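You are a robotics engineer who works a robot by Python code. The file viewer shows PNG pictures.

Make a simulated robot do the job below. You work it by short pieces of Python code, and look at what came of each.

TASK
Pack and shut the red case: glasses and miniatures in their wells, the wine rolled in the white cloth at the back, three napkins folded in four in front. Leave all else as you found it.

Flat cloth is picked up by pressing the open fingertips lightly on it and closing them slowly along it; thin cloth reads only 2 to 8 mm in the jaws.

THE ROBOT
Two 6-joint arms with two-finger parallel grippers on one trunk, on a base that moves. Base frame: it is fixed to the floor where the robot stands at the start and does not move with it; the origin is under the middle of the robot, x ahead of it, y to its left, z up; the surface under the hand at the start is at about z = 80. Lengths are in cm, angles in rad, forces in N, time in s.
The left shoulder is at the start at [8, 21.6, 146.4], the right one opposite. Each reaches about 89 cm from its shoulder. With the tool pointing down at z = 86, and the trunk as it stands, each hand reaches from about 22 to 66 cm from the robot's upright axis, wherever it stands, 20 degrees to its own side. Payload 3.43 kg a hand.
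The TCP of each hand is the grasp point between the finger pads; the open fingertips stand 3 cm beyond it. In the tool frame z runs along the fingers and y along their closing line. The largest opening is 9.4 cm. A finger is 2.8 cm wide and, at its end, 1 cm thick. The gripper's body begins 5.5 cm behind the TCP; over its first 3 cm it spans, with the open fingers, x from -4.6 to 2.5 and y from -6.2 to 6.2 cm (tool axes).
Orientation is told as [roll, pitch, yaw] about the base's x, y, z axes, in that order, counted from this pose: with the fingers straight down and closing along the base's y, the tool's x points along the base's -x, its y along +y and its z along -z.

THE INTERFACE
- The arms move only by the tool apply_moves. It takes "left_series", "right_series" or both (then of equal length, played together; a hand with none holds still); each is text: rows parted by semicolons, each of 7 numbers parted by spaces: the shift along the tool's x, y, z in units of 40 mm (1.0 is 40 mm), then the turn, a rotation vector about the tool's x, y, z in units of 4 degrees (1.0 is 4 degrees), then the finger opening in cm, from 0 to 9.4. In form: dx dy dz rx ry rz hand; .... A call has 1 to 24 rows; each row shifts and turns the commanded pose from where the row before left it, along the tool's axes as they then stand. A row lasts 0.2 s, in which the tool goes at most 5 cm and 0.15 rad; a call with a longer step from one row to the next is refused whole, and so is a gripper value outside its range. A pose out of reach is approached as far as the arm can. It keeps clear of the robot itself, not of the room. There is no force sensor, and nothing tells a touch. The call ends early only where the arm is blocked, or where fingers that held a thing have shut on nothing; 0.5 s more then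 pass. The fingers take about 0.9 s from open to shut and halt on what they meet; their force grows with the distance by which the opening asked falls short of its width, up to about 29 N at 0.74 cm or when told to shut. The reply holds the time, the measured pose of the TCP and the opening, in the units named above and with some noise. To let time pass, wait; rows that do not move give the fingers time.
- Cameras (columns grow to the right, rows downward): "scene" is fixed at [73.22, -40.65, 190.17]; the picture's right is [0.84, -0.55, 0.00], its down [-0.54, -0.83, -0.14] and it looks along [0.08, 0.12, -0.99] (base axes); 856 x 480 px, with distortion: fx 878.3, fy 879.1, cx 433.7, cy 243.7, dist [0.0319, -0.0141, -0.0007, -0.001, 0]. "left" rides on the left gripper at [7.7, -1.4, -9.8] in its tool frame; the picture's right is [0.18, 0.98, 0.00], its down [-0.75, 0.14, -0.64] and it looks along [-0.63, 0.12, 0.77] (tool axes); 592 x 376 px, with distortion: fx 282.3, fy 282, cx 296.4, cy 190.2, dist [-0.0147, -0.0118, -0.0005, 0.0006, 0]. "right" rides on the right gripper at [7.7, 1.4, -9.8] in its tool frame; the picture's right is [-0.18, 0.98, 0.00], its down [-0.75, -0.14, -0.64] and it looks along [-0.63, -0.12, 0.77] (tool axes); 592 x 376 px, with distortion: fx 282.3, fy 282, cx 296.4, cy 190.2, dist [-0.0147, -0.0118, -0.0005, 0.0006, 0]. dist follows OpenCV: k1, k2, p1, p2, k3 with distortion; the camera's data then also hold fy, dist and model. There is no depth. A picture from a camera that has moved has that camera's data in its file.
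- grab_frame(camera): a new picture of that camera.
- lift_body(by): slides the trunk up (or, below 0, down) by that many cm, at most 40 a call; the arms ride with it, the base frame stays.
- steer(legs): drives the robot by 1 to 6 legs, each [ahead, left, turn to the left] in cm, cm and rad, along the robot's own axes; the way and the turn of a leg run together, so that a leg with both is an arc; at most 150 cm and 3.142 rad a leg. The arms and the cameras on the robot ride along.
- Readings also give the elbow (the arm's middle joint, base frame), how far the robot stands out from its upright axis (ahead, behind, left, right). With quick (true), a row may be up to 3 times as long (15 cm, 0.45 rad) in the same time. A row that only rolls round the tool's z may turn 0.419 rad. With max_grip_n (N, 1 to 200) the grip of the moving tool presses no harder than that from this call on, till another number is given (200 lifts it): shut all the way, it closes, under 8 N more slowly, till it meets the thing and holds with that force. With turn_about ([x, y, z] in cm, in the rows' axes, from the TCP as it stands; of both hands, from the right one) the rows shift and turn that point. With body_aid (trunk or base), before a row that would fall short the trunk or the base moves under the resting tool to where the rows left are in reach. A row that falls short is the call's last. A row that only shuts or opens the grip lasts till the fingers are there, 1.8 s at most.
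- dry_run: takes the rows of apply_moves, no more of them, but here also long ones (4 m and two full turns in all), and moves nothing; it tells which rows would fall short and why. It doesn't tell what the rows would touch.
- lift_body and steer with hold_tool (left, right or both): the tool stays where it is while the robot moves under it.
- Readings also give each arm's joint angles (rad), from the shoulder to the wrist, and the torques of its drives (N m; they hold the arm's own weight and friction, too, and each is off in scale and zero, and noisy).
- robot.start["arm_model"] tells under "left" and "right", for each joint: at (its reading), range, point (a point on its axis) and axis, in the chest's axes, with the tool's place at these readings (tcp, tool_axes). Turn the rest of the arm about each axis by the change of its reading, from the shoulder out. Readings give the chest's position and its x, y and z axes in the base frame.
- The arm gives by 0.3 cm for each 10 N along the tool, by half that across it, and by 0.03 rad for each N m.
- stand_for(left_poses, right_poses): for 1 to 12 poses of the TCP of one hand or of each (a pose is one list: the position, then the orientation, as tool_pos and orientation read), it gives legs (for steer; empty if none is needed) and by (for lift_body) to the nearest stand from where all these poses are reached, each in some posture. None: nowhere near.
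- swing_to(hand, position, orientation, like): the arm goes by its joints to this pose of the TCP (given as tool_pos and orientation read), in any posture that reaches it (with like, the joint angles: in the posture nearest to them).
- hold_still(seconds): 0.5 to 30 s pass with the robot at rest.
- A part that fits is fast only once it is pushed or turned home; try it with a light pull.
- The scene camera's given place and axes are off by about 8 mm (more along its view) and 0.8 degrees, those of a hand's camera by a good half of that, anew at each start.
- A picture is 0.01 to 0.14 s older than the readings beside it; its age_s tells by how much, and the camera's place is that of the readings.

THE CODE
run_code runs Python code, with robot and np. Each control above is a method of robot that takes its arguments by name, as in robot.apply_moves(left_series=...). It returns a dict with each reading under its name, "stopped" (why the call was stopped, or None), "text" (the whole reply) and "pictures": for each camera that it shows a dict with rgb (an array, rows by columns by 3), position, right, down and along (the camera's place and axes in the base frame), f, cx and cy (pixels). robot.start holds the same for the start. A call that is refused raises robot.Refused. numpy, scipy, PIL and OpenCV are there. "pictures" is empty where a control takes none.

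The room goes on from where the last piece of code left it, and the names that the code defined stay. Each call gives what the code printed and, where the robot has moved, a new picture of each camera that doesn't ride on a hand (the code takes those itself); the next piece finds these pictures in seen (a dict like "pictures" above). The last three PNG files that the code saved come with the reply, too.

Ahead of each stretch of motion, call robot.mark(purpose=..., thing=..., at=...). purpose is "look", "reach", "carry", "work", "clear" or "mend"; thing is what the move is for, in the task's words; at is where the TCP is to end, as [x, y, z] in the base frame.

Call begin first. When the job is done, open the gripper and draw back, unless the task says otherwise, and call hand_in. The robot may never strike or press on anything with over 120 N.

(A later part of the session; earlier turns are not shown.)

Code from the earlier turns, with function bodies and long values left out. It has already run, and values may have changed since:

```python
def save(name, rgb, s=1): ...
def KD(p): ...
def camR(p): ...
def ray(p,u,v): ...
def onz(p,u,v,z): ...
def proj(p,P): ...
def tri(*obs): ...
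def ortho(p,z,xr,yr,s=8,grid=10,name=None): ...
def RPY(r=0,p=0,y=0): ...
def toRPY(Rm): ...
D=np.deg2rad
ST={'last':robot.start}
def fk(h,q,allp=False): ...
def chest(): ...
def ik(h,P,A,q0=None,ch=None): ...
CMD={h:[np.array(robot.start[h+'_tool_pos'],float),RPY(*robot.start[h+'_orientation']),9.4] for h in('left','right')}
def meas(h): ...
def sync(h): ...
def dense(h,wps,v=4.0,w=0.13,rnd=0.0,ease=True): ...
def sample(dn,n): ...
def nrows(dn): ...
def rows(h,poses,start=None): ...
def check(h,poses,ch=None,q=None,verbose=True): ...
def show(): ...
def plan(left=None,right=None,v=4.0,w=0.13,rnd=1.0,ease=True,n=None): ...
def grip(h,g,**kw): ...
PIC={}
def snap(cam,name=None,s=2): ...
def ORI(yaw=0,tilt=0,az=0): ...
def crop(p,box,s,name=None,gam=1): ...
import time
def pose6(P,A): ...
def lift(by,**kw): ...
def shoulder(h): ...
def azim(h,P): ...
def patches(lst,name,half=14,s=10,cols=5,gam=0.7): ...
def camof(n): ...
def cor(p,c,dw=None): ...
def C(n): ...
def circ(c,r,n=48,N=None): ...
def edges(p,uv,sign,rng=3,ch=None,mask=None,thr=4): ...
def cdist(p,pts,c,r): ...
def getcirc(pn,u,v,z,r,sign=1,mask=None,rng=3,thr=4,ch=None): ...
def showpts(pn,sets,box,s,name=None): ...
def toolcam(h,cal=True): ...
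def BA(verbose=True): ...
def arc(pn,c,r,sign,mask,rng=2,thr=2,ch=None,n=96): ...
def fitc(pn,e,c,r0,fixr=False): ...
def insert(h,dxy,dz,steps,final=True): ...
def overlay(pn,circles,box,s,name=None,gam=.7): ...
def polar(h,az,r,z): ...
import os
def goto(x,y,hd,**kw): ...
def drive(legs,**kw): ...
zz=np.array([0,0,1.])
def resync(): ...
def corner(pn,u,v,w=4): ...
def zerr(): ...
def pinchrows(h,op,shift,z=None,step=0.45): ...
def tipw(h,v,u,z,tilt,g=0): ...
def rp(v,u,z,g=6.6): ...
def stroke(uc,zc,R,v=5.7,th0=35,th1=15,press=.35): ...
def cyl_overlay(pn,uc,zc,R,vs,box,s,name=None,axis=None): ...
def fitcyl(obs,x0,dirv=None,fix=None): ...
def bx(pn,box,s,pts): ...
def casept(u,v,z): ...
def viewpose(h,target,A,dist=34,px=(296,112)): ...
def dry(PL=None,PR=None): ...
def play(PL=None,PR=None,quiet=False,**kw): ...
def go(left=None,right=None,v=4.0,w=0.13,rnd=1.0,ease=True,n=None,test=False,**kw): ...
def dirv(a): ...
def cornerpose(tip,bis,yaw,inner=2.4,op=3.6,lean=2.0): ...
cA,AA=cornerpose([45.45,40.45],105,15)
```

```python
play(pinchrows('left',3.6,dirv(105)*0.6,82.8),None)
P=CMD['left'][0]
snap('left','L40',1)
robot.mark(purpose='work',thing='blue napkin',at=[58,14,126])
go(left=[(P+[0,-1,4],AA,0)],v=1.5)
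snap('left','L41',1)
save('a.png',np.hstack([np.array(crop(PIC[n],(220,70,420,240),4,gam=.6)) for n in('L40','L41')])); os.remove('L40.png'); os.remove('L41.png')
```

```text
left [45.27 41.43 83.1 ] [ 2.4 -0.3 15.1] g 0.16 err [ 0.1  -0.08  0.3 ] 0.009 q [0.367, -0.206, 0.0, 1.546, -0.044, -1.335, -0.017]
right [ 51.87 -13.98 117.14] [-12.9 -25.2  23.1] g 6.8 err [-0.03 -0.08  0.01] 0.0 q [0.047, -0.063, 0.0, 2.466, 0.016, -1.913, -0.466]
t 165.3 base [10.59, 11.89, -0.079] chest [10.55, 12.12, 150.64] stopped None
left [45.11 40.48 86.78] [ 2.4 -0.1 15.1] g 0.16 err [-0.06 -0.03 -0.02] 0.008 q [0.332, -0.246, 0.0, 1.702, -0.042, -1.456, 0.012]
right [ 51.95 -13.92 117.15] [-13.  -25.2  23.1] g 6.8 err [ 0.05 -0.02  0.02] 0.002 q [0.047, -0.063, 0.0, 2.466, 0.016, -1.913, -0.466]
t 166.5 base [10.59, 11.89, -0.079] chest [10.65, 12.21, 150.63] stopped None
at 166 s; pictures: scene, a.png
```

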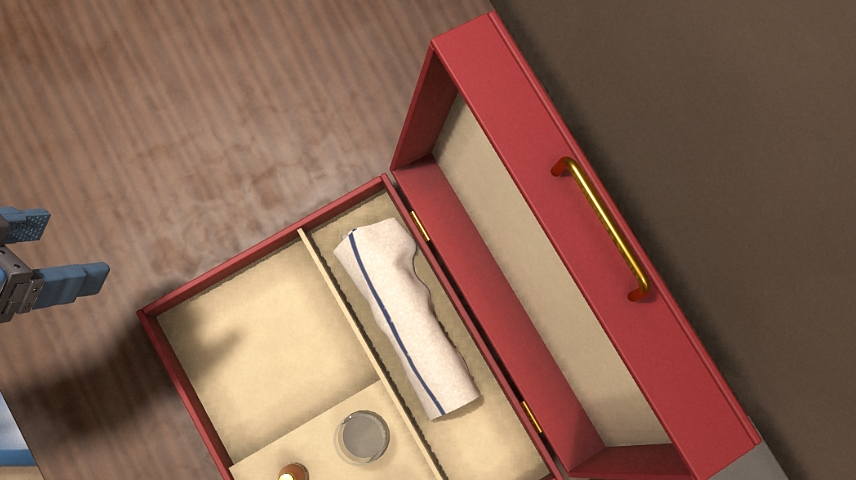

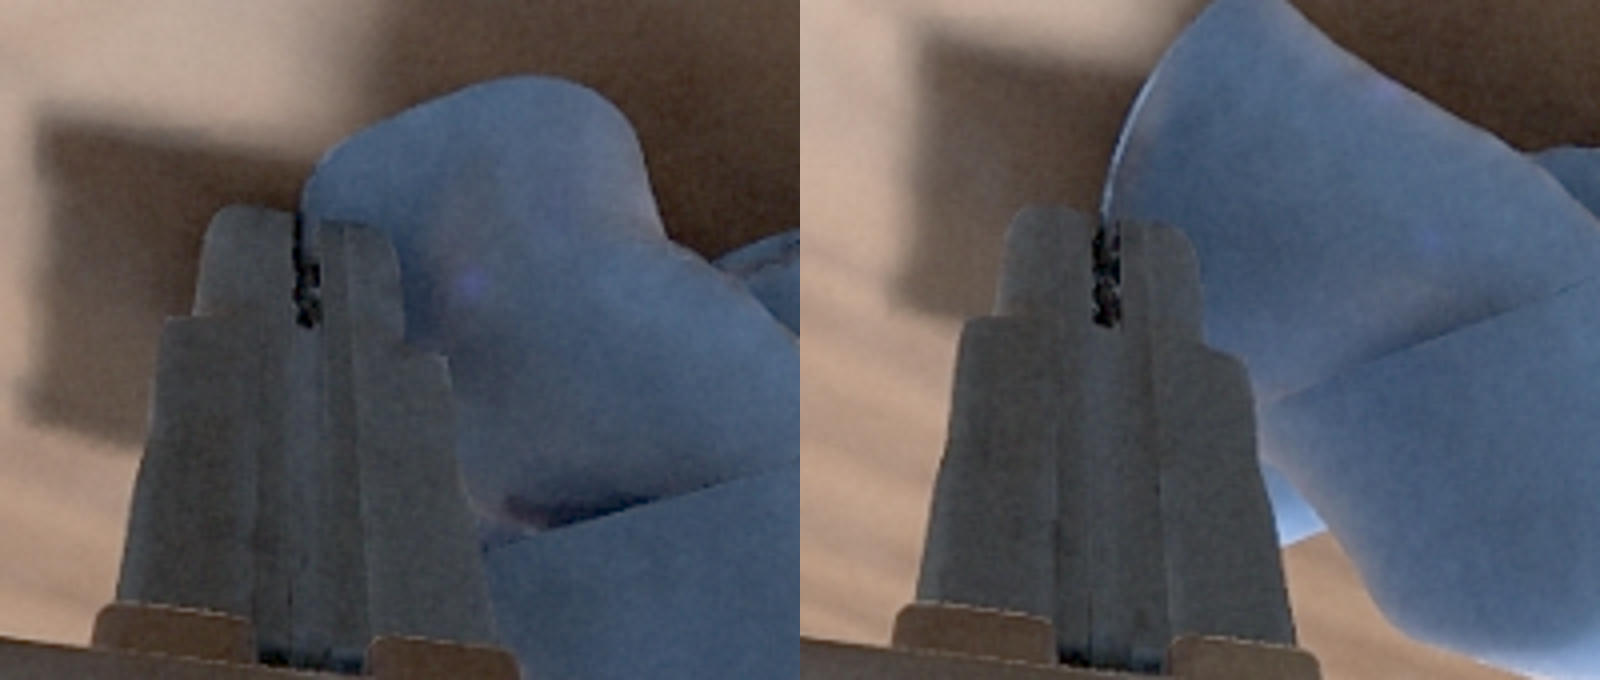

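```python
lw=[((47,35,100),ORI(5,10,0),0),((55,20,116),ORI(-20,30,-20),0),((66,4,128),ORI(-33,35,-33),0)]
robot.mark(purpose='work',thing='blue napkin',at=[66,4,128])
go(left=lw,v=4.2,rnd=1.5)
ST['last']=robot.hold_still(seconds=0.8)
snap('left','L42',1); snap('right','R42',2)
```

```text
left [ 66.24   3.75 127.73] [  0.1 -34.8 -32.8] g 0.16 err [ 0.24 -0.25 -0.27] 0.007 q [-0.49, 0.52, 0.0, 1.995, 0.002, -1.908, -0.003]
right [ 51.93 -13.94 117.13] [-12.9 -25.2  23.1] g 6.8 err [ 0.03 -0.04  0.  ] 0.0 q [0.045, -0.063, 0.0, 2.466, 0.014, -1.913, -0.466]
t 170.1 base [10.59, 11.89, -0.079] chest [10.64, 12.17, 150.64] stopped None
at 171 s; pictures: scene, L42.png, R42.png
```

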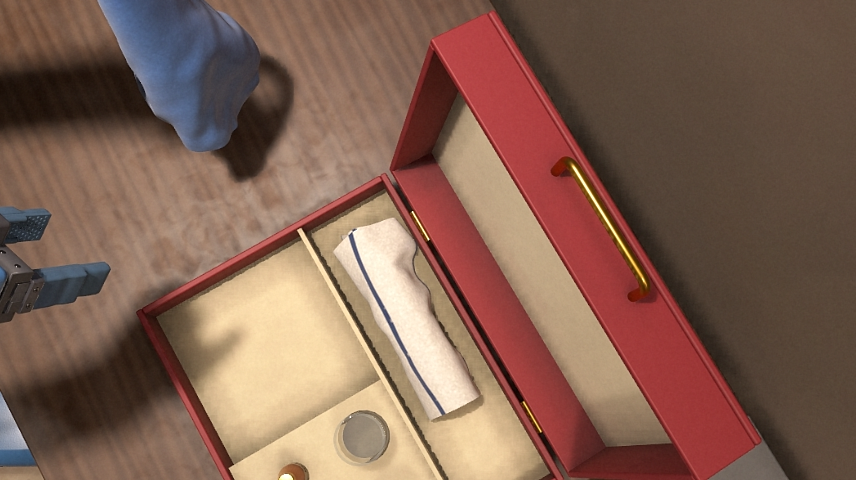

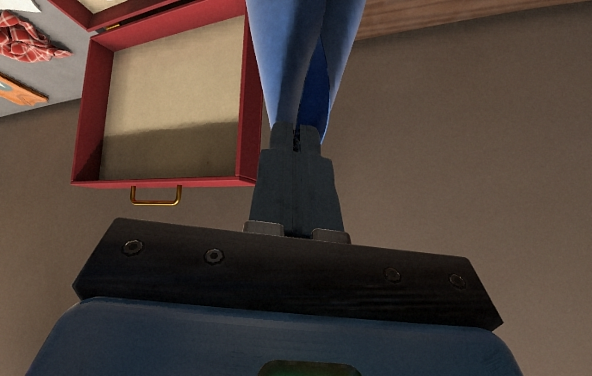

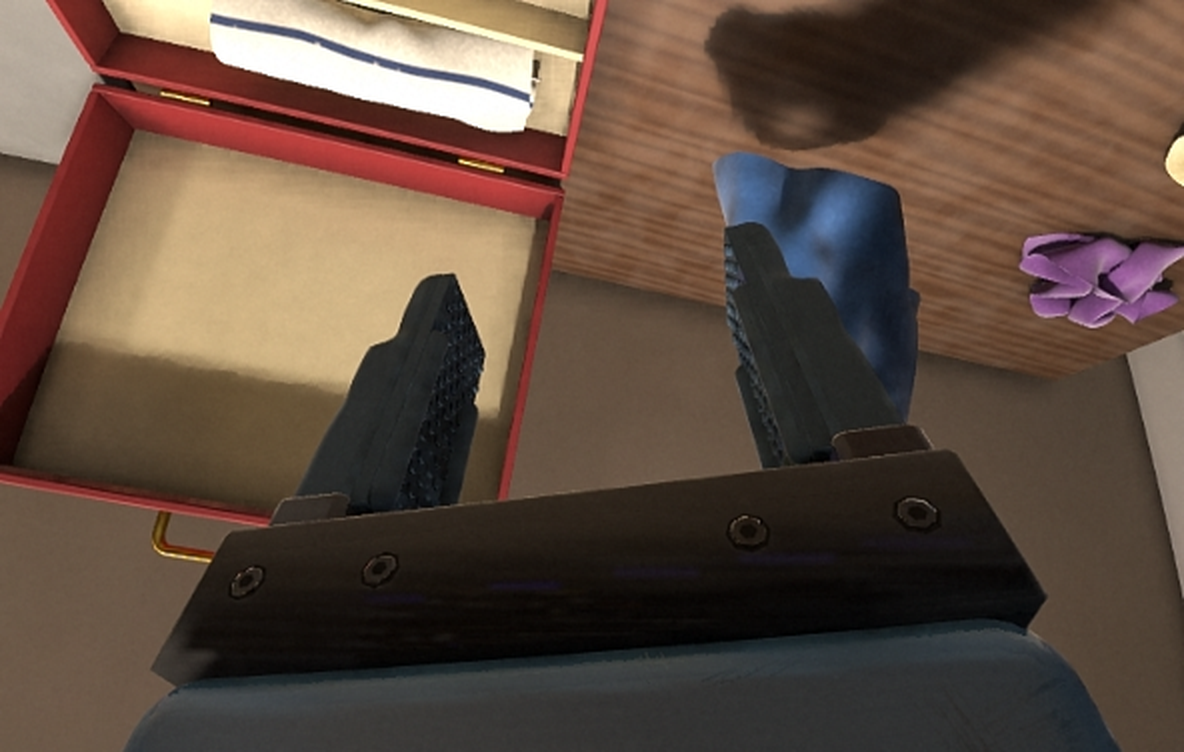

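```python
A=ORI(22,52,22); P=viewpose('right',(67.5,3,104),A,36,px=(296,120)); print(P)
robot.mark(purpose='reach',thing='blue napkin',at=P.tolist())
go(right=[(P,A,9.4)])
def up(n,s=2,name=None,box=None,gam=.8):
    p=PIC[n]; box=box or (0,0,592,376); I=crop(p,box,s,gam=gam).rotate(180)
    if name: I.save(name)
    return I
snap('right','R43',1); up('R43',3,'R43.png',(130,0,460,260))
```

```text
[ 46.05088782  -3.93237811 111.7385073 ]
left [ 66.21   3.83 127.76] [  0.1 -34.9 -32.8] g 0.16 err [ 0.21 -0.17 -0.24] 0.006 q [-0.49, 0.518, 0.0, 1.997, 0.002, -1.908, -0.005]
right [ 46.13  -3.94 111.78] [  0.3 -52.2  21.6] g 9.38 err [ 0.08 -0.01  0.04] 0.006 q [-0.072, -0.597, 0.0, 2.464, 0.356, -1.023, -0.431]
t 172.9 base [10.59, 11.89, -0.079] chest [10.61, 12.18, 150.64] stopped None
at 173 s; pictures: scene, R43.png
```

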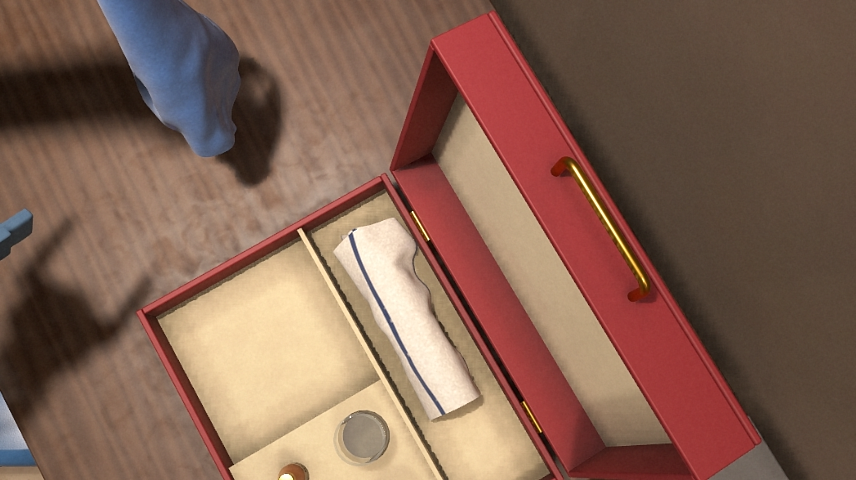

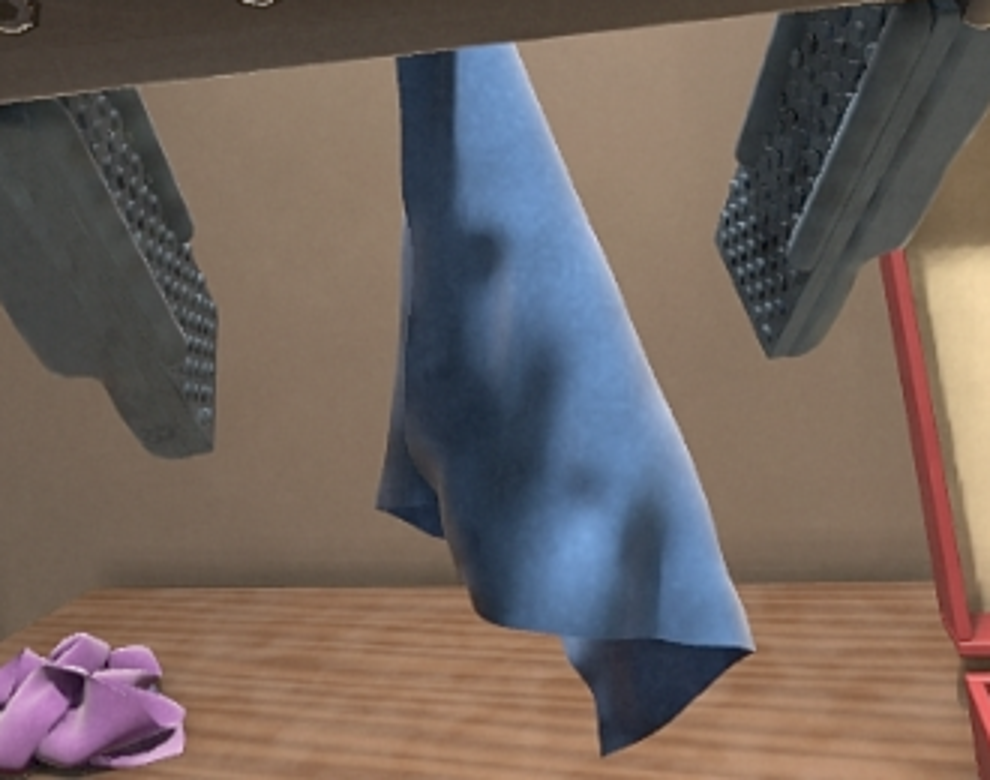

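```python
snap('right','R44',1); snap('scene','S44',1); os.remove('S44.png')
up('R44',4,'R44.png',(180,0,380,250))
crop(PIC['S44'],(80,0,300,180),5,'a.png',gam=.8)
def onplane(pn,u,v,P0,n):
    o,d=ray(C(pn),u,v); return o+d*((np.array(P0)-o)@n)/(d@n)
tipL=meas('left')[0]+3*meas('left')[1][:,2]; print(tipL)
for x,y in[(603,756),(378,507),(754,650)]:
    print(onplane('R43',460-x/3-.5,260-y/3-.5,tipL,dirv(20)))
```

```text
[ 67.65621205   2.90607345 125.2993435 ]
[68.52589621  0.51663586 89.62599834]
[ 65.9048267    7.71796516 101.30566176]
[70.91337862 -6.04291816 92.71663092]
at 177 s; pictures: R44.png, a.png
```

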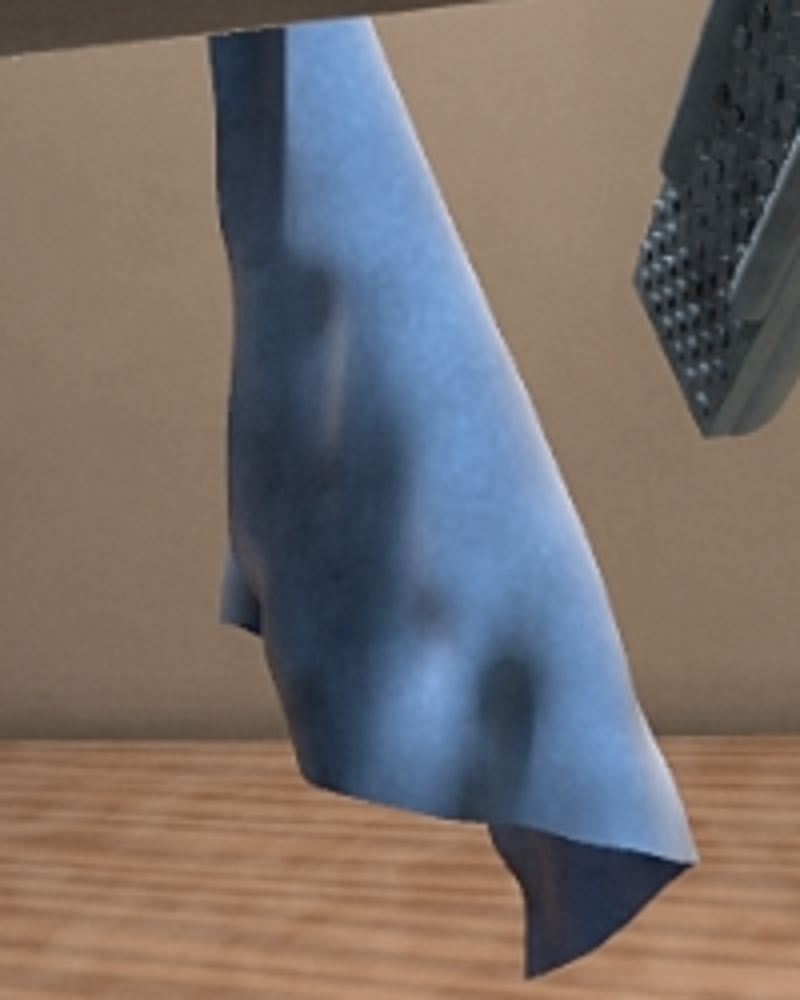

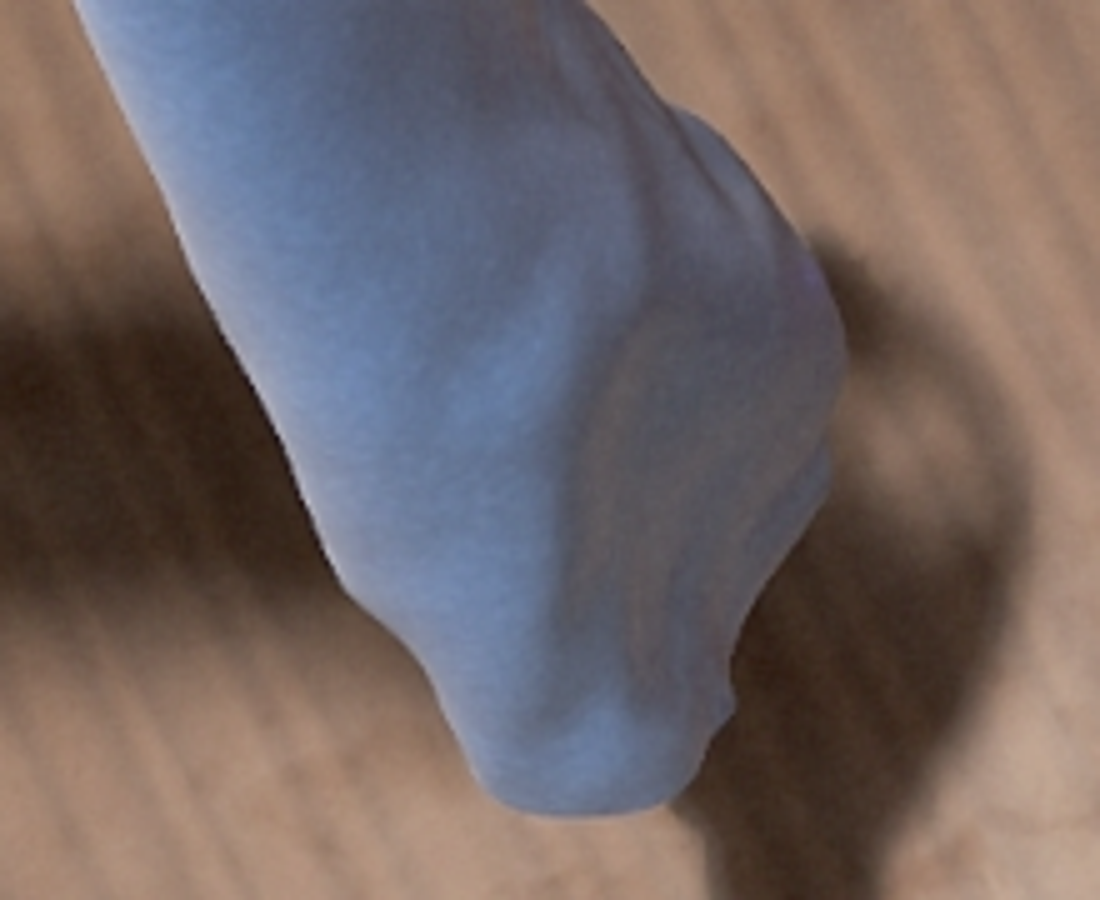

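```python
def tipP(tip,A): return np.array(tip,float)-3*A[:,2]
def tipof(h): P,A,_=meas(h); return P+3*A[:,2]
resync()
t=np.array([67.0,4,125.5])
lw=[(tipP(t,A),A,0) for A in(ORI(10,36,-40),ORI(55,38,-47),ORI(100,40,-55))]
robot.mark(purpose='work',thing='blue napkin',at=lw[-1][0].tolist())
go(left=lw,w=.14,rnd=0)
ST['last']=robot.hold_still(seconds=1.5)
snap('right','R45',1); snap('scene','S45',1); os.remove('S45.png')
up('R45',4,'R45.png',(170,0,410,250))
```

```text
left [ 65.87   5.59 127.6 ] [-19.3  35.2  93.9] g 0.16 err [-0.02  0.01 -0.2 ] 0.009 q [-0.34, 0.473, 0.0, 2.032, 0.351, -1.871, 2.377]
right [ 46.12  -3.94 111.77] [  0.3 -52.1  21.6] g 9.38 err [-0.01  0.    0.03] 0.005 q [-0.072, -0.597, 0.0, 2.464, 0.358, -1.026, -0.435]
t 181.0 base [10.59, 11.89, -0.079] chest [10.62, 12.18, 150.64] stopped None
at 183 s; pictures: scene, R45.png
```

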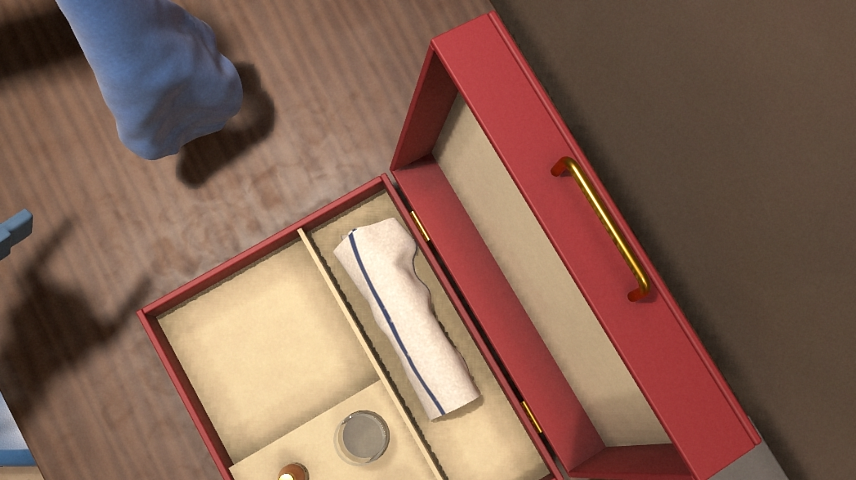

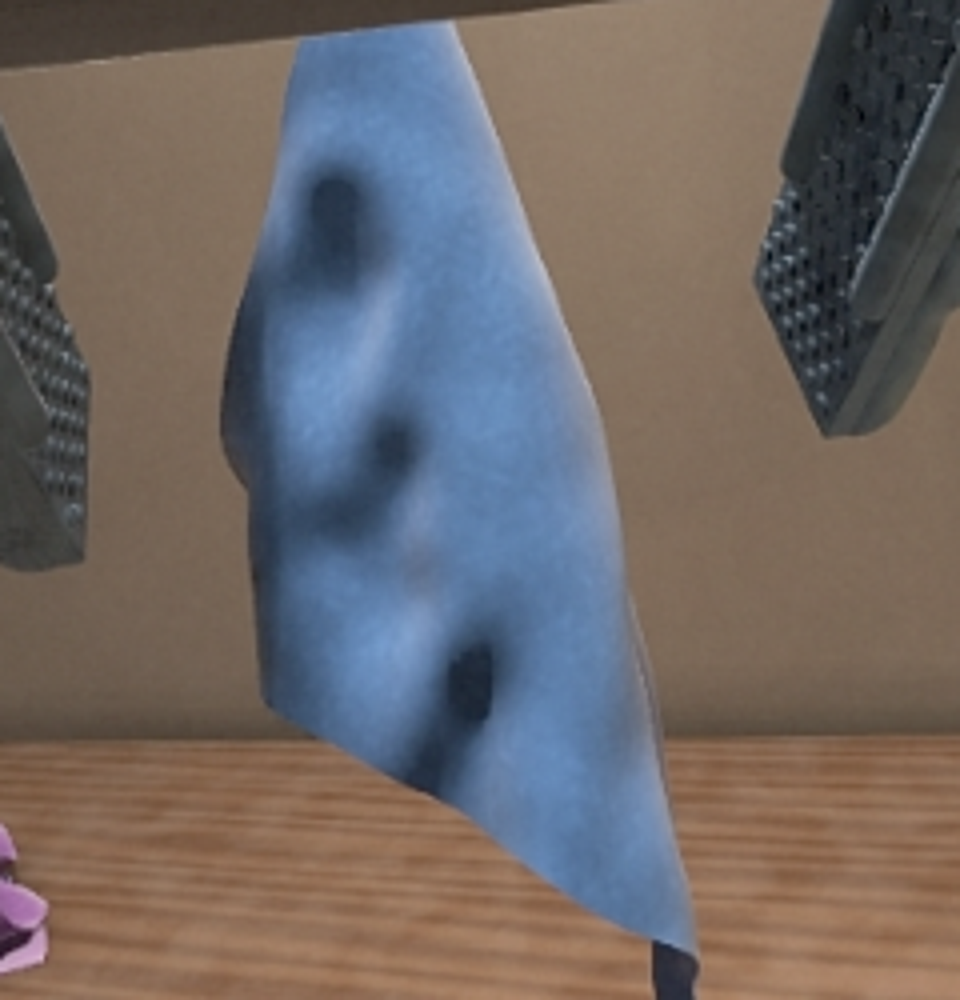

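```python
def film(cam,n,box,s,dt=.5,rot=True):
    out=[]
    for i in range(n):
        PIC['tmp']=snap(cam); I=crop(PIC['tmp'],box,s,gam=.8); out.append(np.array(I.rotate(180) if rot else I))
        if dt and i<n-1: time.sleep(dt)
    return np.hstack(out)
save('a.png',film('right',5,(200,0,380,250),2,.4))
snap('left','L46',2)
```

```text
at 189 s; pictures: a.png, L46.png
```

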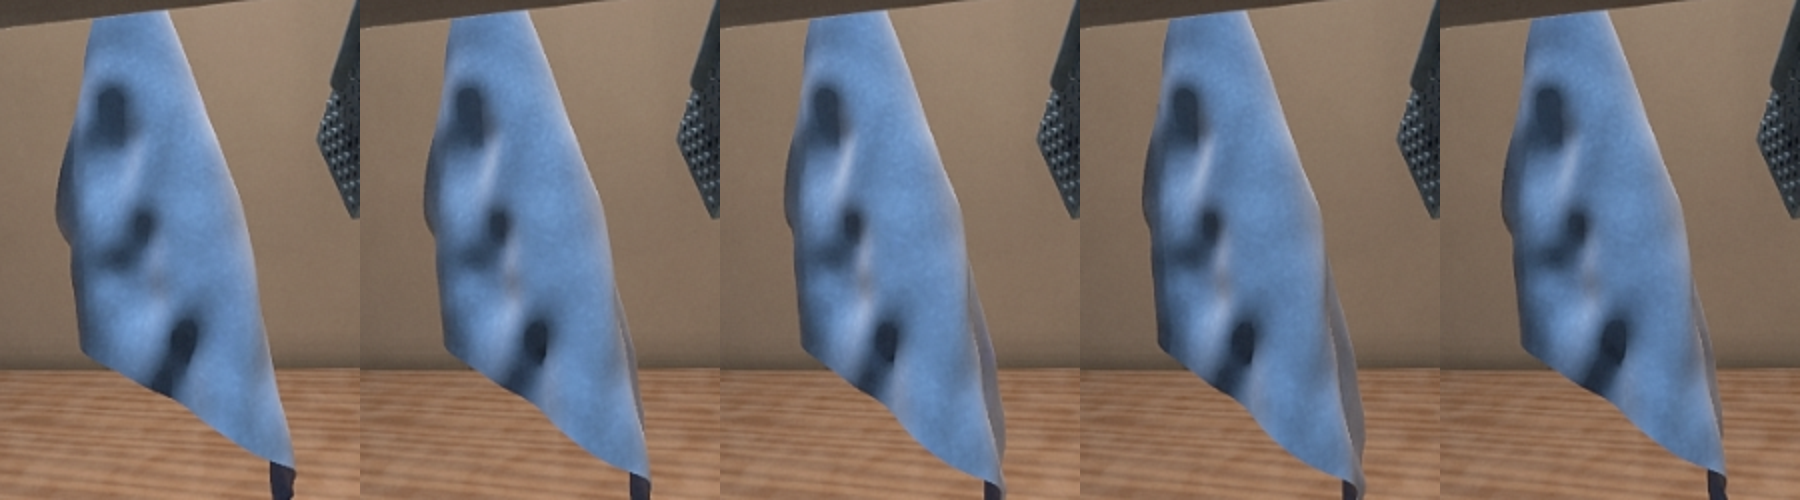

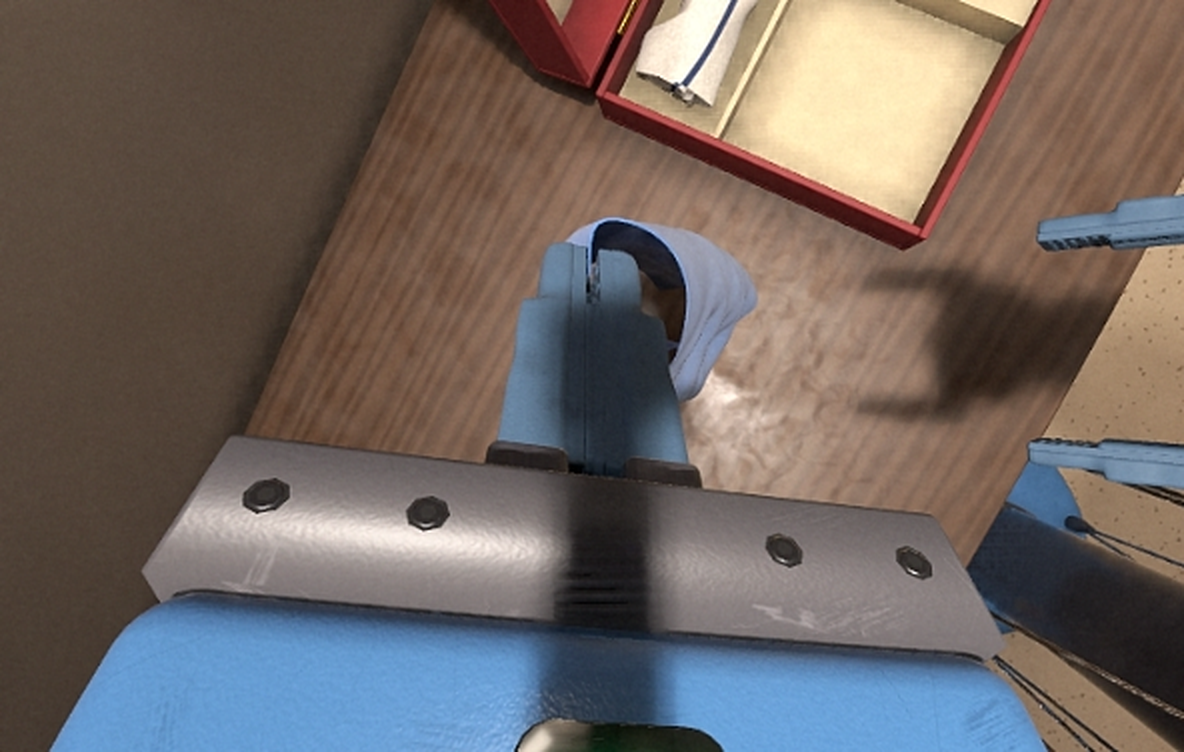

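```python
t=np.array([67.0,8,125.5])
lw=[(tipP(t,A),A,0) for A in(ORI(85,40,-10),ORI(62,48,50))]
robot.mark(purpose='work',thing='blue napkin',at=lw[-1][0].tolist())
if go(left=lw,w=.1,rnd=0,test=True):
    go(left=lw,w=.1,rnd=0)
    ST['last']=robot.hold_still(seconds=1.5)
    save('a.png',film('right',4,(230,0,450,250),2,.3)); snap('right','R47',1); snap('left','L47',1); os.remove('R47.png')
```

```text
18 rows: left hand would fall short: row 12, 13 (row 12: joint 5 at its end (1 is at the shoulder); short by 0.2 cm and 0.105 rad; no clear posture reaches the last pose from here; it does with the base -7.1 cm ahead and 7.1 to the left; it does with the tool turned by [-0.07, -0.157, -0.192] rad about the base axes; with body_aid the robot looks for a place from which the rows are in reach)
at 189 s; pictures: scene
```

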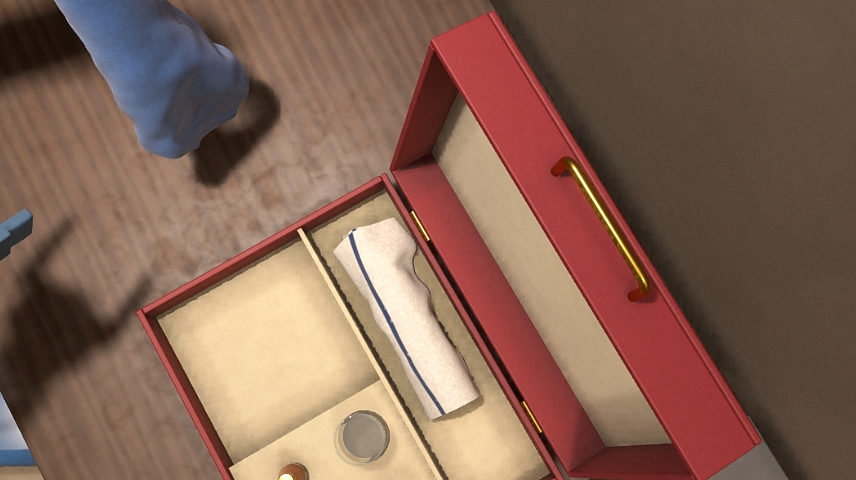

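```python
for t,A2 in[((68,12,122),ORI(58,56,45)),((68,15,122),ORI(58,58,45))]:
    t=np.array(t,float); lw=[(tipP((t+[67,4,125.5])/2,ORI(85,45,-10)),ORI(85,45,-10),0),(tipP(t,A2),A2,0)]
    if go(left=lw,w=.1,rnd=0,test=True): break
robot.mark(purpose='work',thing='blue napkin',at=lw[-1][0].tolist())
go(left=lw,w=.1,rnd=0)
ST['last']=robot.hold_still(seconds=1.5)
save('a.png',film('right',4,(280,0,500,250),2,.3)); snap('right','R47',1); snap('left','L47',1); os.remove('R47.png')
```

```text
19 rows: every row is in reach
left [ 66.22  10.27 123.46] [-17.8 -54.1  66.9] g 0.16 err [-0.02  0.03 -0.22] 0.007 q [-0.723, 0.487, 0.0, 1.672, -1.068, -1.899, 1.29]
right [ 46.13  -3.96 111.76] [  0.3 -52.1  21.6] g 9.38 err [ 0.   -0.02  0.02] 0.005 q [-0.072, -0.597, 0.0, 2.464, 0.358, -1.026, -0.433]
t 193.6 base [10.59, 11.89, -0.079] chest [10.64, 12.16, 150.64] stopped None
at 195 s; pictures: scene, a.png, L47.png
```

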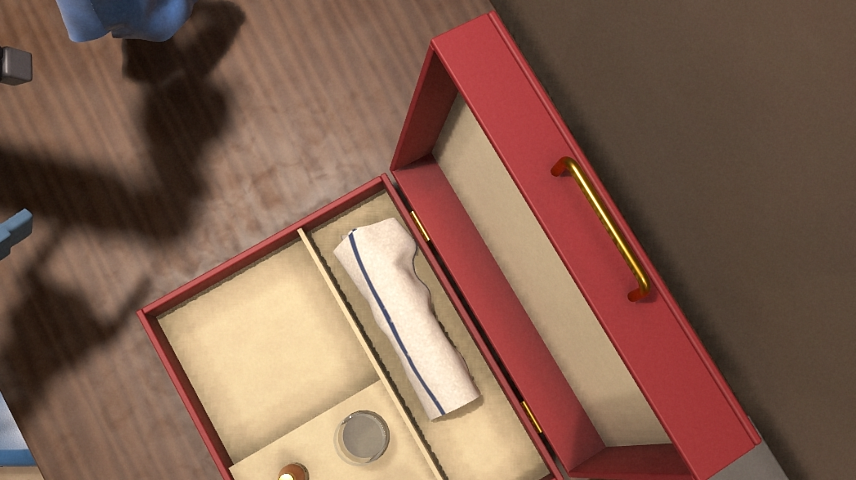

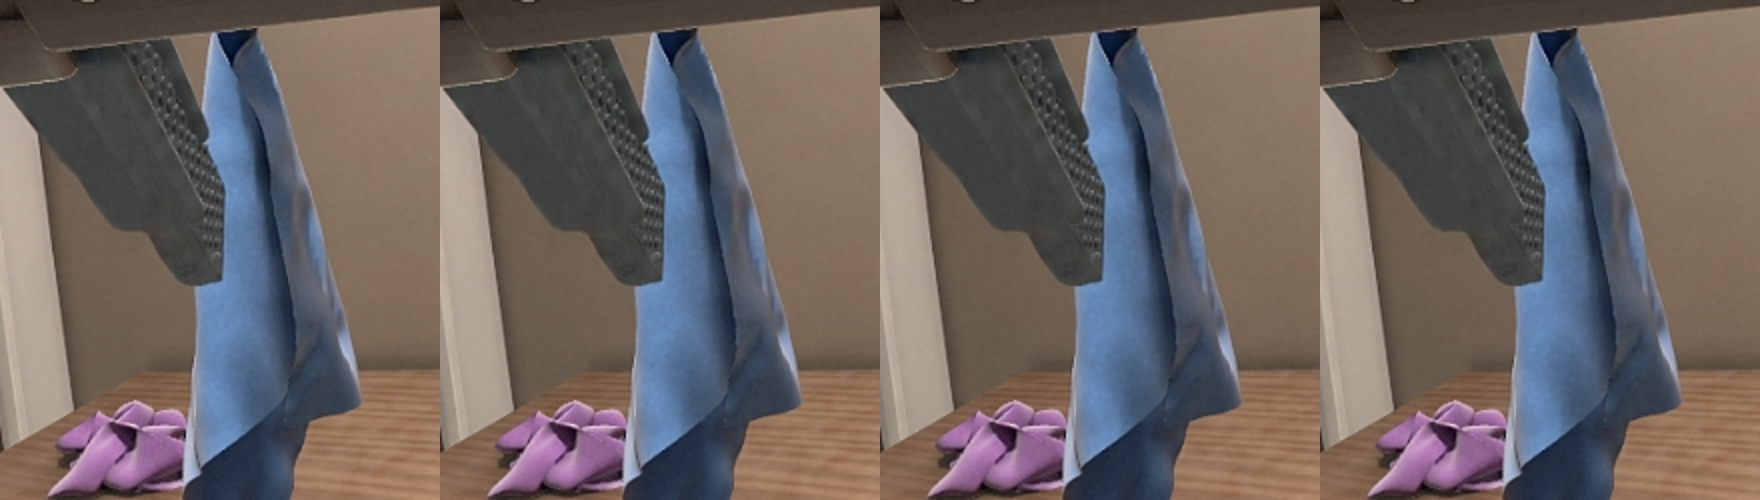

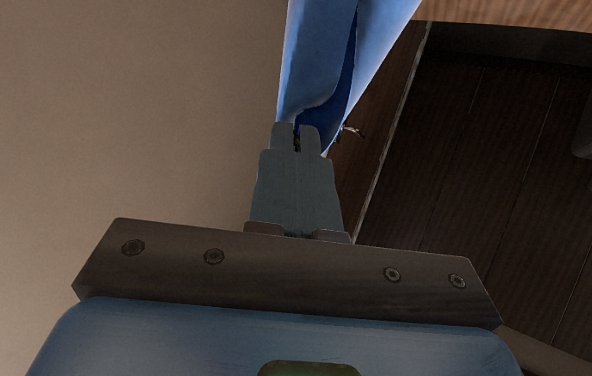

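```python
def snapavg(cam,name,n=4):
    ps=[snap(cam) for i in range(n)]; p=dict(ps[-1]); p['rgb']=np.mean([q['rgb'].astype(float) for q in ps],0).astype(np.uint8); PIC[name]=p; return p
snapavg('right','R48')
up('R48',7,'a.png',(305,0,425,160),gam=.65)
```

```text
at 195 s; pictures: a.png
```

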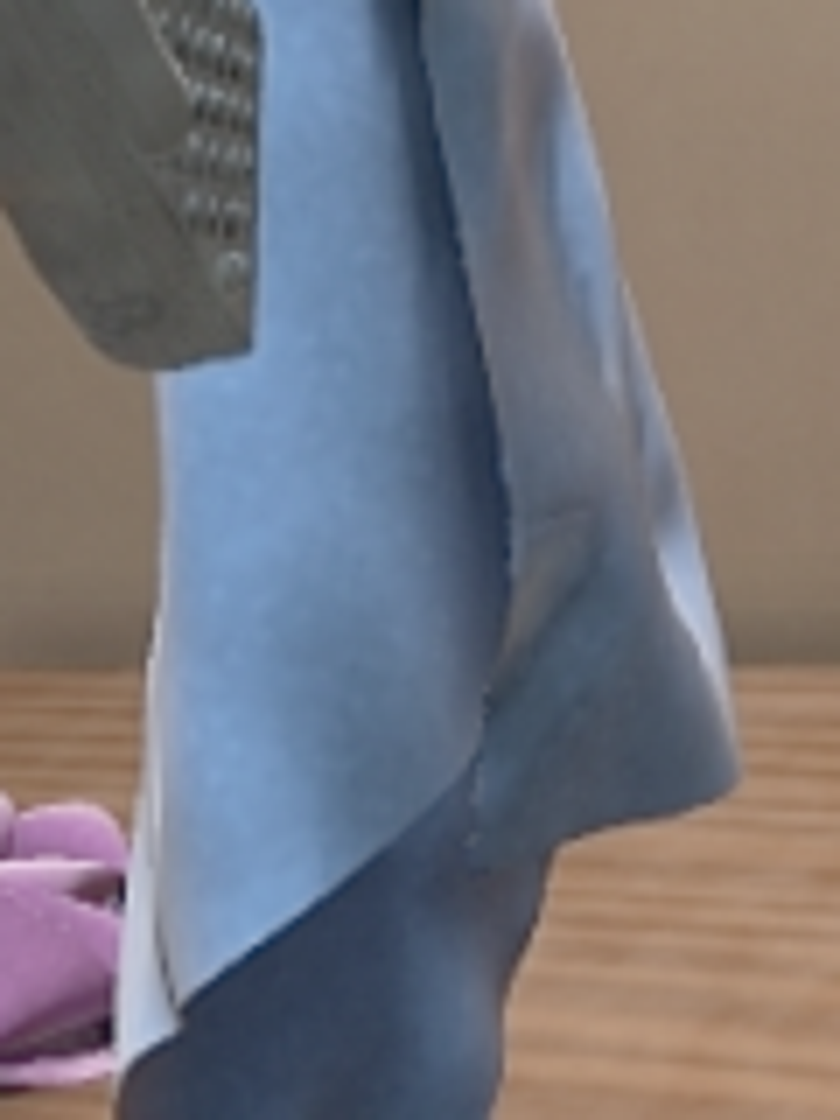

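```python
tl=tipof('left'); o,d=ray(C('R48'),357.4,34.5)
ts=np.linspace(20,45,251); pts=o+ts[:,None]*d; dist=np.linalg.norm(pts-tl,axis=1)
for k in range(60,200,20): print(np.round(pts[k],1),round(dist[k],1))
A=ORI(58,62,58); P=viewpose('right',(66,9,98),A,27,px=(296,105)); print(P)
robot.mark(purpose='reach',thing='blue napkin',at=P.tolist())
go(right=[(P,A,7)])
snapavg('right','R49'); up('R49',4,'a.png',(170,0,420,240),gam=.65)
```

```text
[ 54.2   5.  100.7] 26.1
[55.7  5.9 99.9] 25.8
[57.3  6.8 99.1] 25.6
[58.8  7.8 98.2] 25.6
[60.4  8.7 97.4] 25.8
[61.9  9.7 96.6] 26.1
[63.5 10.6 95.7] 26.5
[ 57.81118773  -2.93222985 102.67220228]
left [ 66.16  10.3  123.48] [-18.  -54.   67.1] g 0.16 err [-0.08  0.06 -0.2 ] 0.005 q [-0.721, 0.487, 0.0, 1.674, -1.066, -1.899, 1.292]
right [ 57.84  -2.92 102.74] [ -0.1 -62.3  57.9] g 7.16 err [0.03 0.01 0.07] 0.006 q [0.185, -0.091, 0.0, 1.716, 1.056, -1.333, -1.377]
t 197.1 base [10.59, 11.89, -0.079] chest [10.57, 12.2, 150.64] stopped None
at 197 s; pictures: scene, a.png
```

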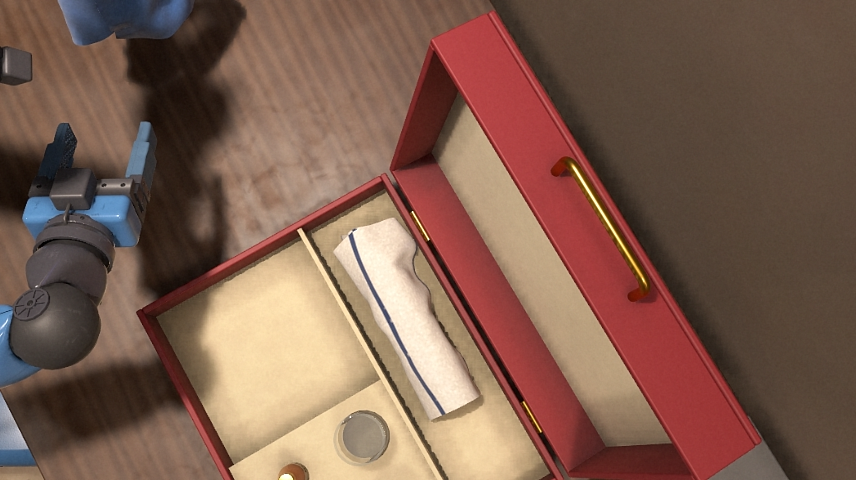

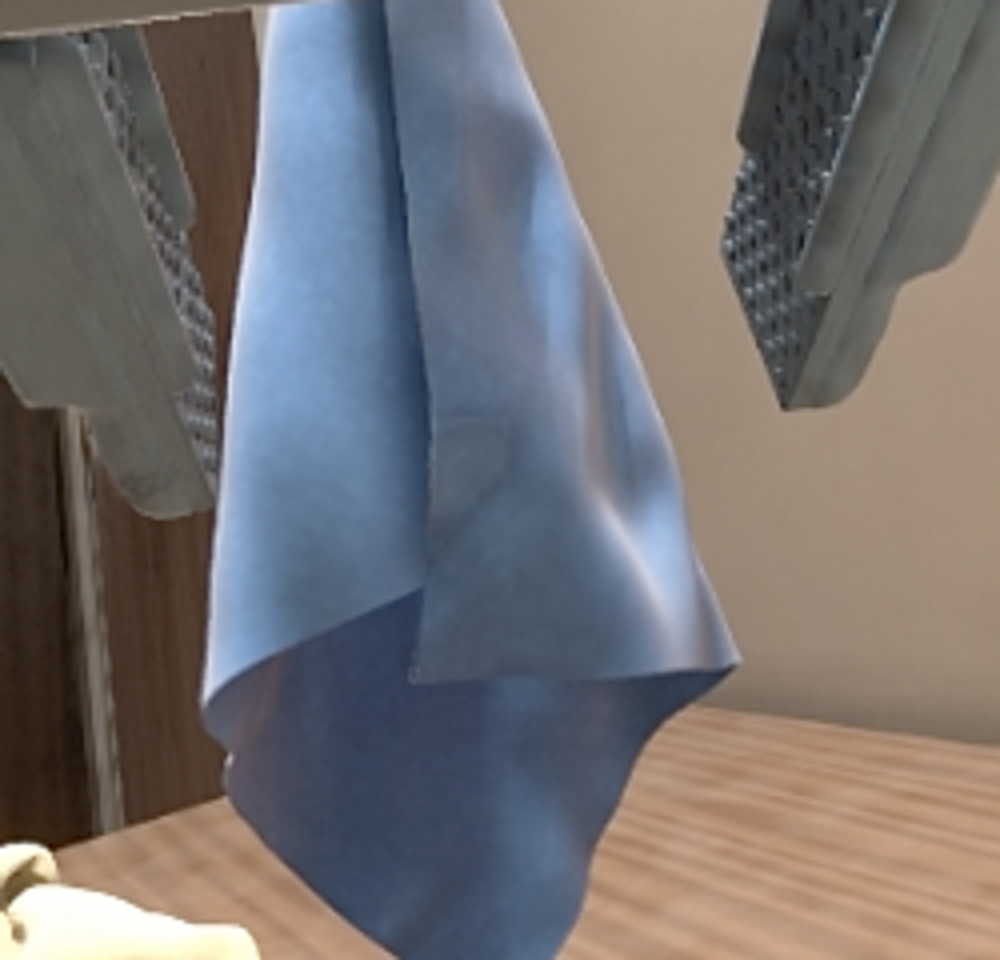

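```python
def upx(box,s,x,y): return (box[2]-x/s-.5,box[3]-y/s-.5)
b48=(305,0,425,160); b49=(170,0,420,240)
B,e=tri((C('R48'),*upx(b48,7,470,875)),(C('R49'),*upx(b49,4,412,683))); print('B',B,e,np.linalg.norm(B-tl))
def curve3d(pa,ptsa,pb,ptsb):
    """match points of curve a against polyline b by epipolar crossing"""
    Pb=np.array(ptsb,float); tt=np.linspace(0,len(Pb)-1,120); Q=np.stack([np.interp(tt,range(len(Pb)),Pb[:,i]) for i in(0,1)],1)
    for a in ptsa:
        rs=[tri((C(pa),*a),(C(pb),*q)) for q in Q]; k=np.argmin([r[1][0] for r in rs]); print(np.round(rs[k][0],1),rs[k][1][0],round(tt[k],2))
print('lower edge'); curve3d('R48',[upx(b48,7,*p) for p in[(560,845),(650,820),(735,790)]],'R49',[upx(b49,4,*p) for p in[(412,683),(520,678),(620,678),(700,672),(740,660)]])
print('side edge'); curve3d('R48',[upx(b48,7,*p) for p in[(485,700),(512,540),(480,300),(425,30)]],'R49',[upx(b49,4,*p) for p in[(412,683),(425,580),(433,440),(415,240),(385,5)]])
print('left flap lower edge'); curve3d('R48',[upx(b48,7,*p) for p in[(465,770),(380,850),(280,930),(190,1005)]],'R49',[upx(b49,4,*p) for p in[(422,587),(340,622),(260,660),(205,705)]])
PIC['S49']=snap('scene'); print(proj(C('S49'),B))
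```

```text
B [64.93102913 11.43284214 94.99314038] [0.06, 0.06] 26.972466521478914
lower edge
[65.8 10.1 95. ] 0.0 0.57
[67.   8.9 94.8] 0.0 1.28
[68.8  8.  94.4] 0.01 2.18
side edge
[65.6 11.1 97.7] 0.02 1.14
[ 65.7  10.2 100.4] 0.02 1.98
[ 66.1  10.3 104.7] 0.02 2.86
[ 66.8  11.2 109.5] 0.04 3.6
left flap lower edge
[64.4 11.  97. ] 0.01 0.38
[62.6 11.6 96.6] 0.01 1.39
[61.3 12.8 96. ] 0.0 2.39
[61.  14.3 95.2] 0.19 3.0
[[113.18056763  33.33050143]]
at 197 s; pictures: none, as the robot has not moved
```

```python
print(ST['last']['left_elbow'],ST['last']['right_elbow'])
A=ORI(3,66,3); tp=np.array([63.8,14.4,97.3]); Pg=tipP(tp,A)
robot.mark(purpose='reach',thing='blue napkin',at=Pg.tolist())
rw=[((52,5,102),ORI(28,64,28),7.5),(Pg-A[:,2]*9.5,A,7.5)]
go(right=rw+[(Pg,A,7.5)],test=True)
go(right=rw,w=.14)
snapavg('right','R50'); b50=(170,0,420,240); up('R50',4,'a.png',b50,gam=.65)
```

```text
[34.4, 18.6, 120.4] [17.4, -10.0, 114.2]
11 rows: every row is in reach
left [ 66.23  10.33 123.46] [-18.  -53.9  67.1] g 0.16 err [-0.01  0.09 -0.22] 0.005 q [-0.721, 0.487, 0.0, 1.674, -1.066, -1.899, 1.292]
right [ 52.51  13.86 102.47] [  0.6 -66.3   2. ] g 7.44 err [0.11 0.06 0.09] 0.01 q [-1.014, -0.195, 0.0, 1.768, -1.056, -0.958, 1.26]
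t 199.8 base [10.59, 11.9, -0.079] chest [10.64, 12.24, 150.64] stopped None
at 200 s; pictures: scene, a.png
```

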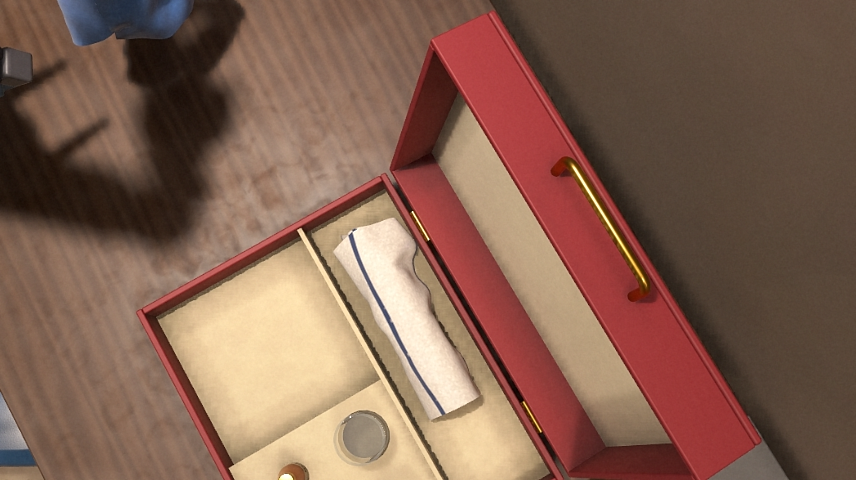

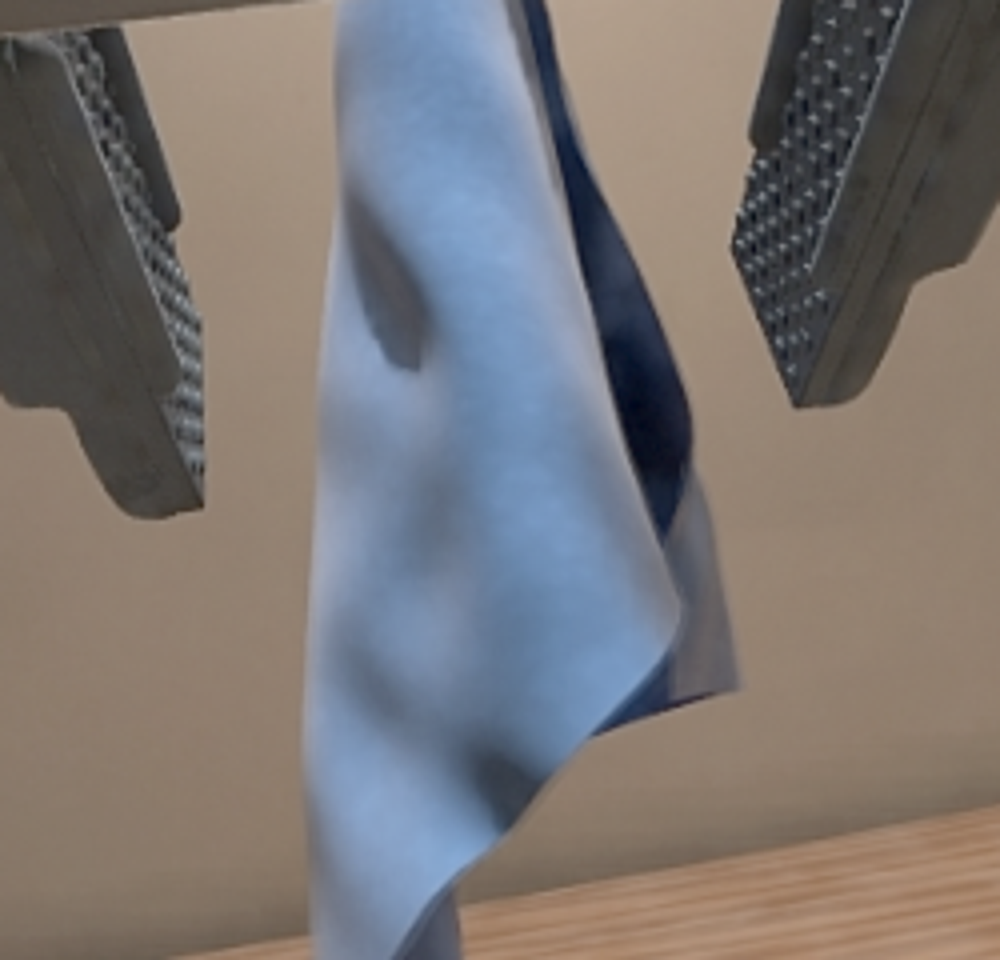

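```python
print(proj(C('R50'),B),upx(b50,4,668,700))
curve3d('R50',[upx(b50,4,*p) for p in[(678,625),(600,725),(510,830),(450,885),(400,955)]],'R49',[upx(b49,4,*p) for p in[(422,587),(340,622),(260,660),(205,705),(228,750),(225,790),(300,880),(400,958)]])
```

```text
[[256.60735245  60.96899831]] (252.5, 64.5)
[62.8 10.9 96.8] 0.01 1.12
[60.8 12.9 95.7] 0.0 2.82
[61.6 14.6 94.2] 0.01 3.94
[62.1 15.8 93.4] 0.01 4.53
[62.6 16.8 92.4] 0.03 5.12
at 200 s; pictures: none, as the robot has not moved
```

```python
A=ORI(3,72,3); tp=np.array([65.3,16.6,92.4]); Pg=tipP(tp,A)
robot.mark(purpose='reach',thing='blue napkin',at=Pg.tolist())
go(right=[(Pg-A[:,2]*7.5,A,8.2),(Pg,A,8.0)],v=2.6,rnd=.6,quiet=True)
snap('right','R51',1)
P=CMD['right'][0]; play(None,[(P,A,g) for g in(6.5,5,3.5,2,0,0)])
snap('right','R52',1)
save('a.png',np.hstack([np.array(up(n,2,None,(150,0,450,250))) for n in('R51','R52')])); os.remove('R51.png'); os.remove('R52.png')
```

```text
left [ 66.22  10.29 123.46] [-17.9 -53.9  67. ] g 0.16 err [-0.02  0.05 -0.22] 0.006 q [-0.721, 0.487, 0.0, 1.674, -1.066, -1.899, 1.292]
right [62.53 16.39 93.42] [  0.8 -72.    2.3] g 0.62 err [ 0.08 -0.06  0.09] 0.004 q [-0.845, 0.129, 0.0, 1.056, -1.546, -0.675, 1.806]
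t 209.5 base [10.59, 11.89, -0.079] chest [10.64, 12.19, 150.65] stopped None
at 210 s; pictures: scene, a.png
```

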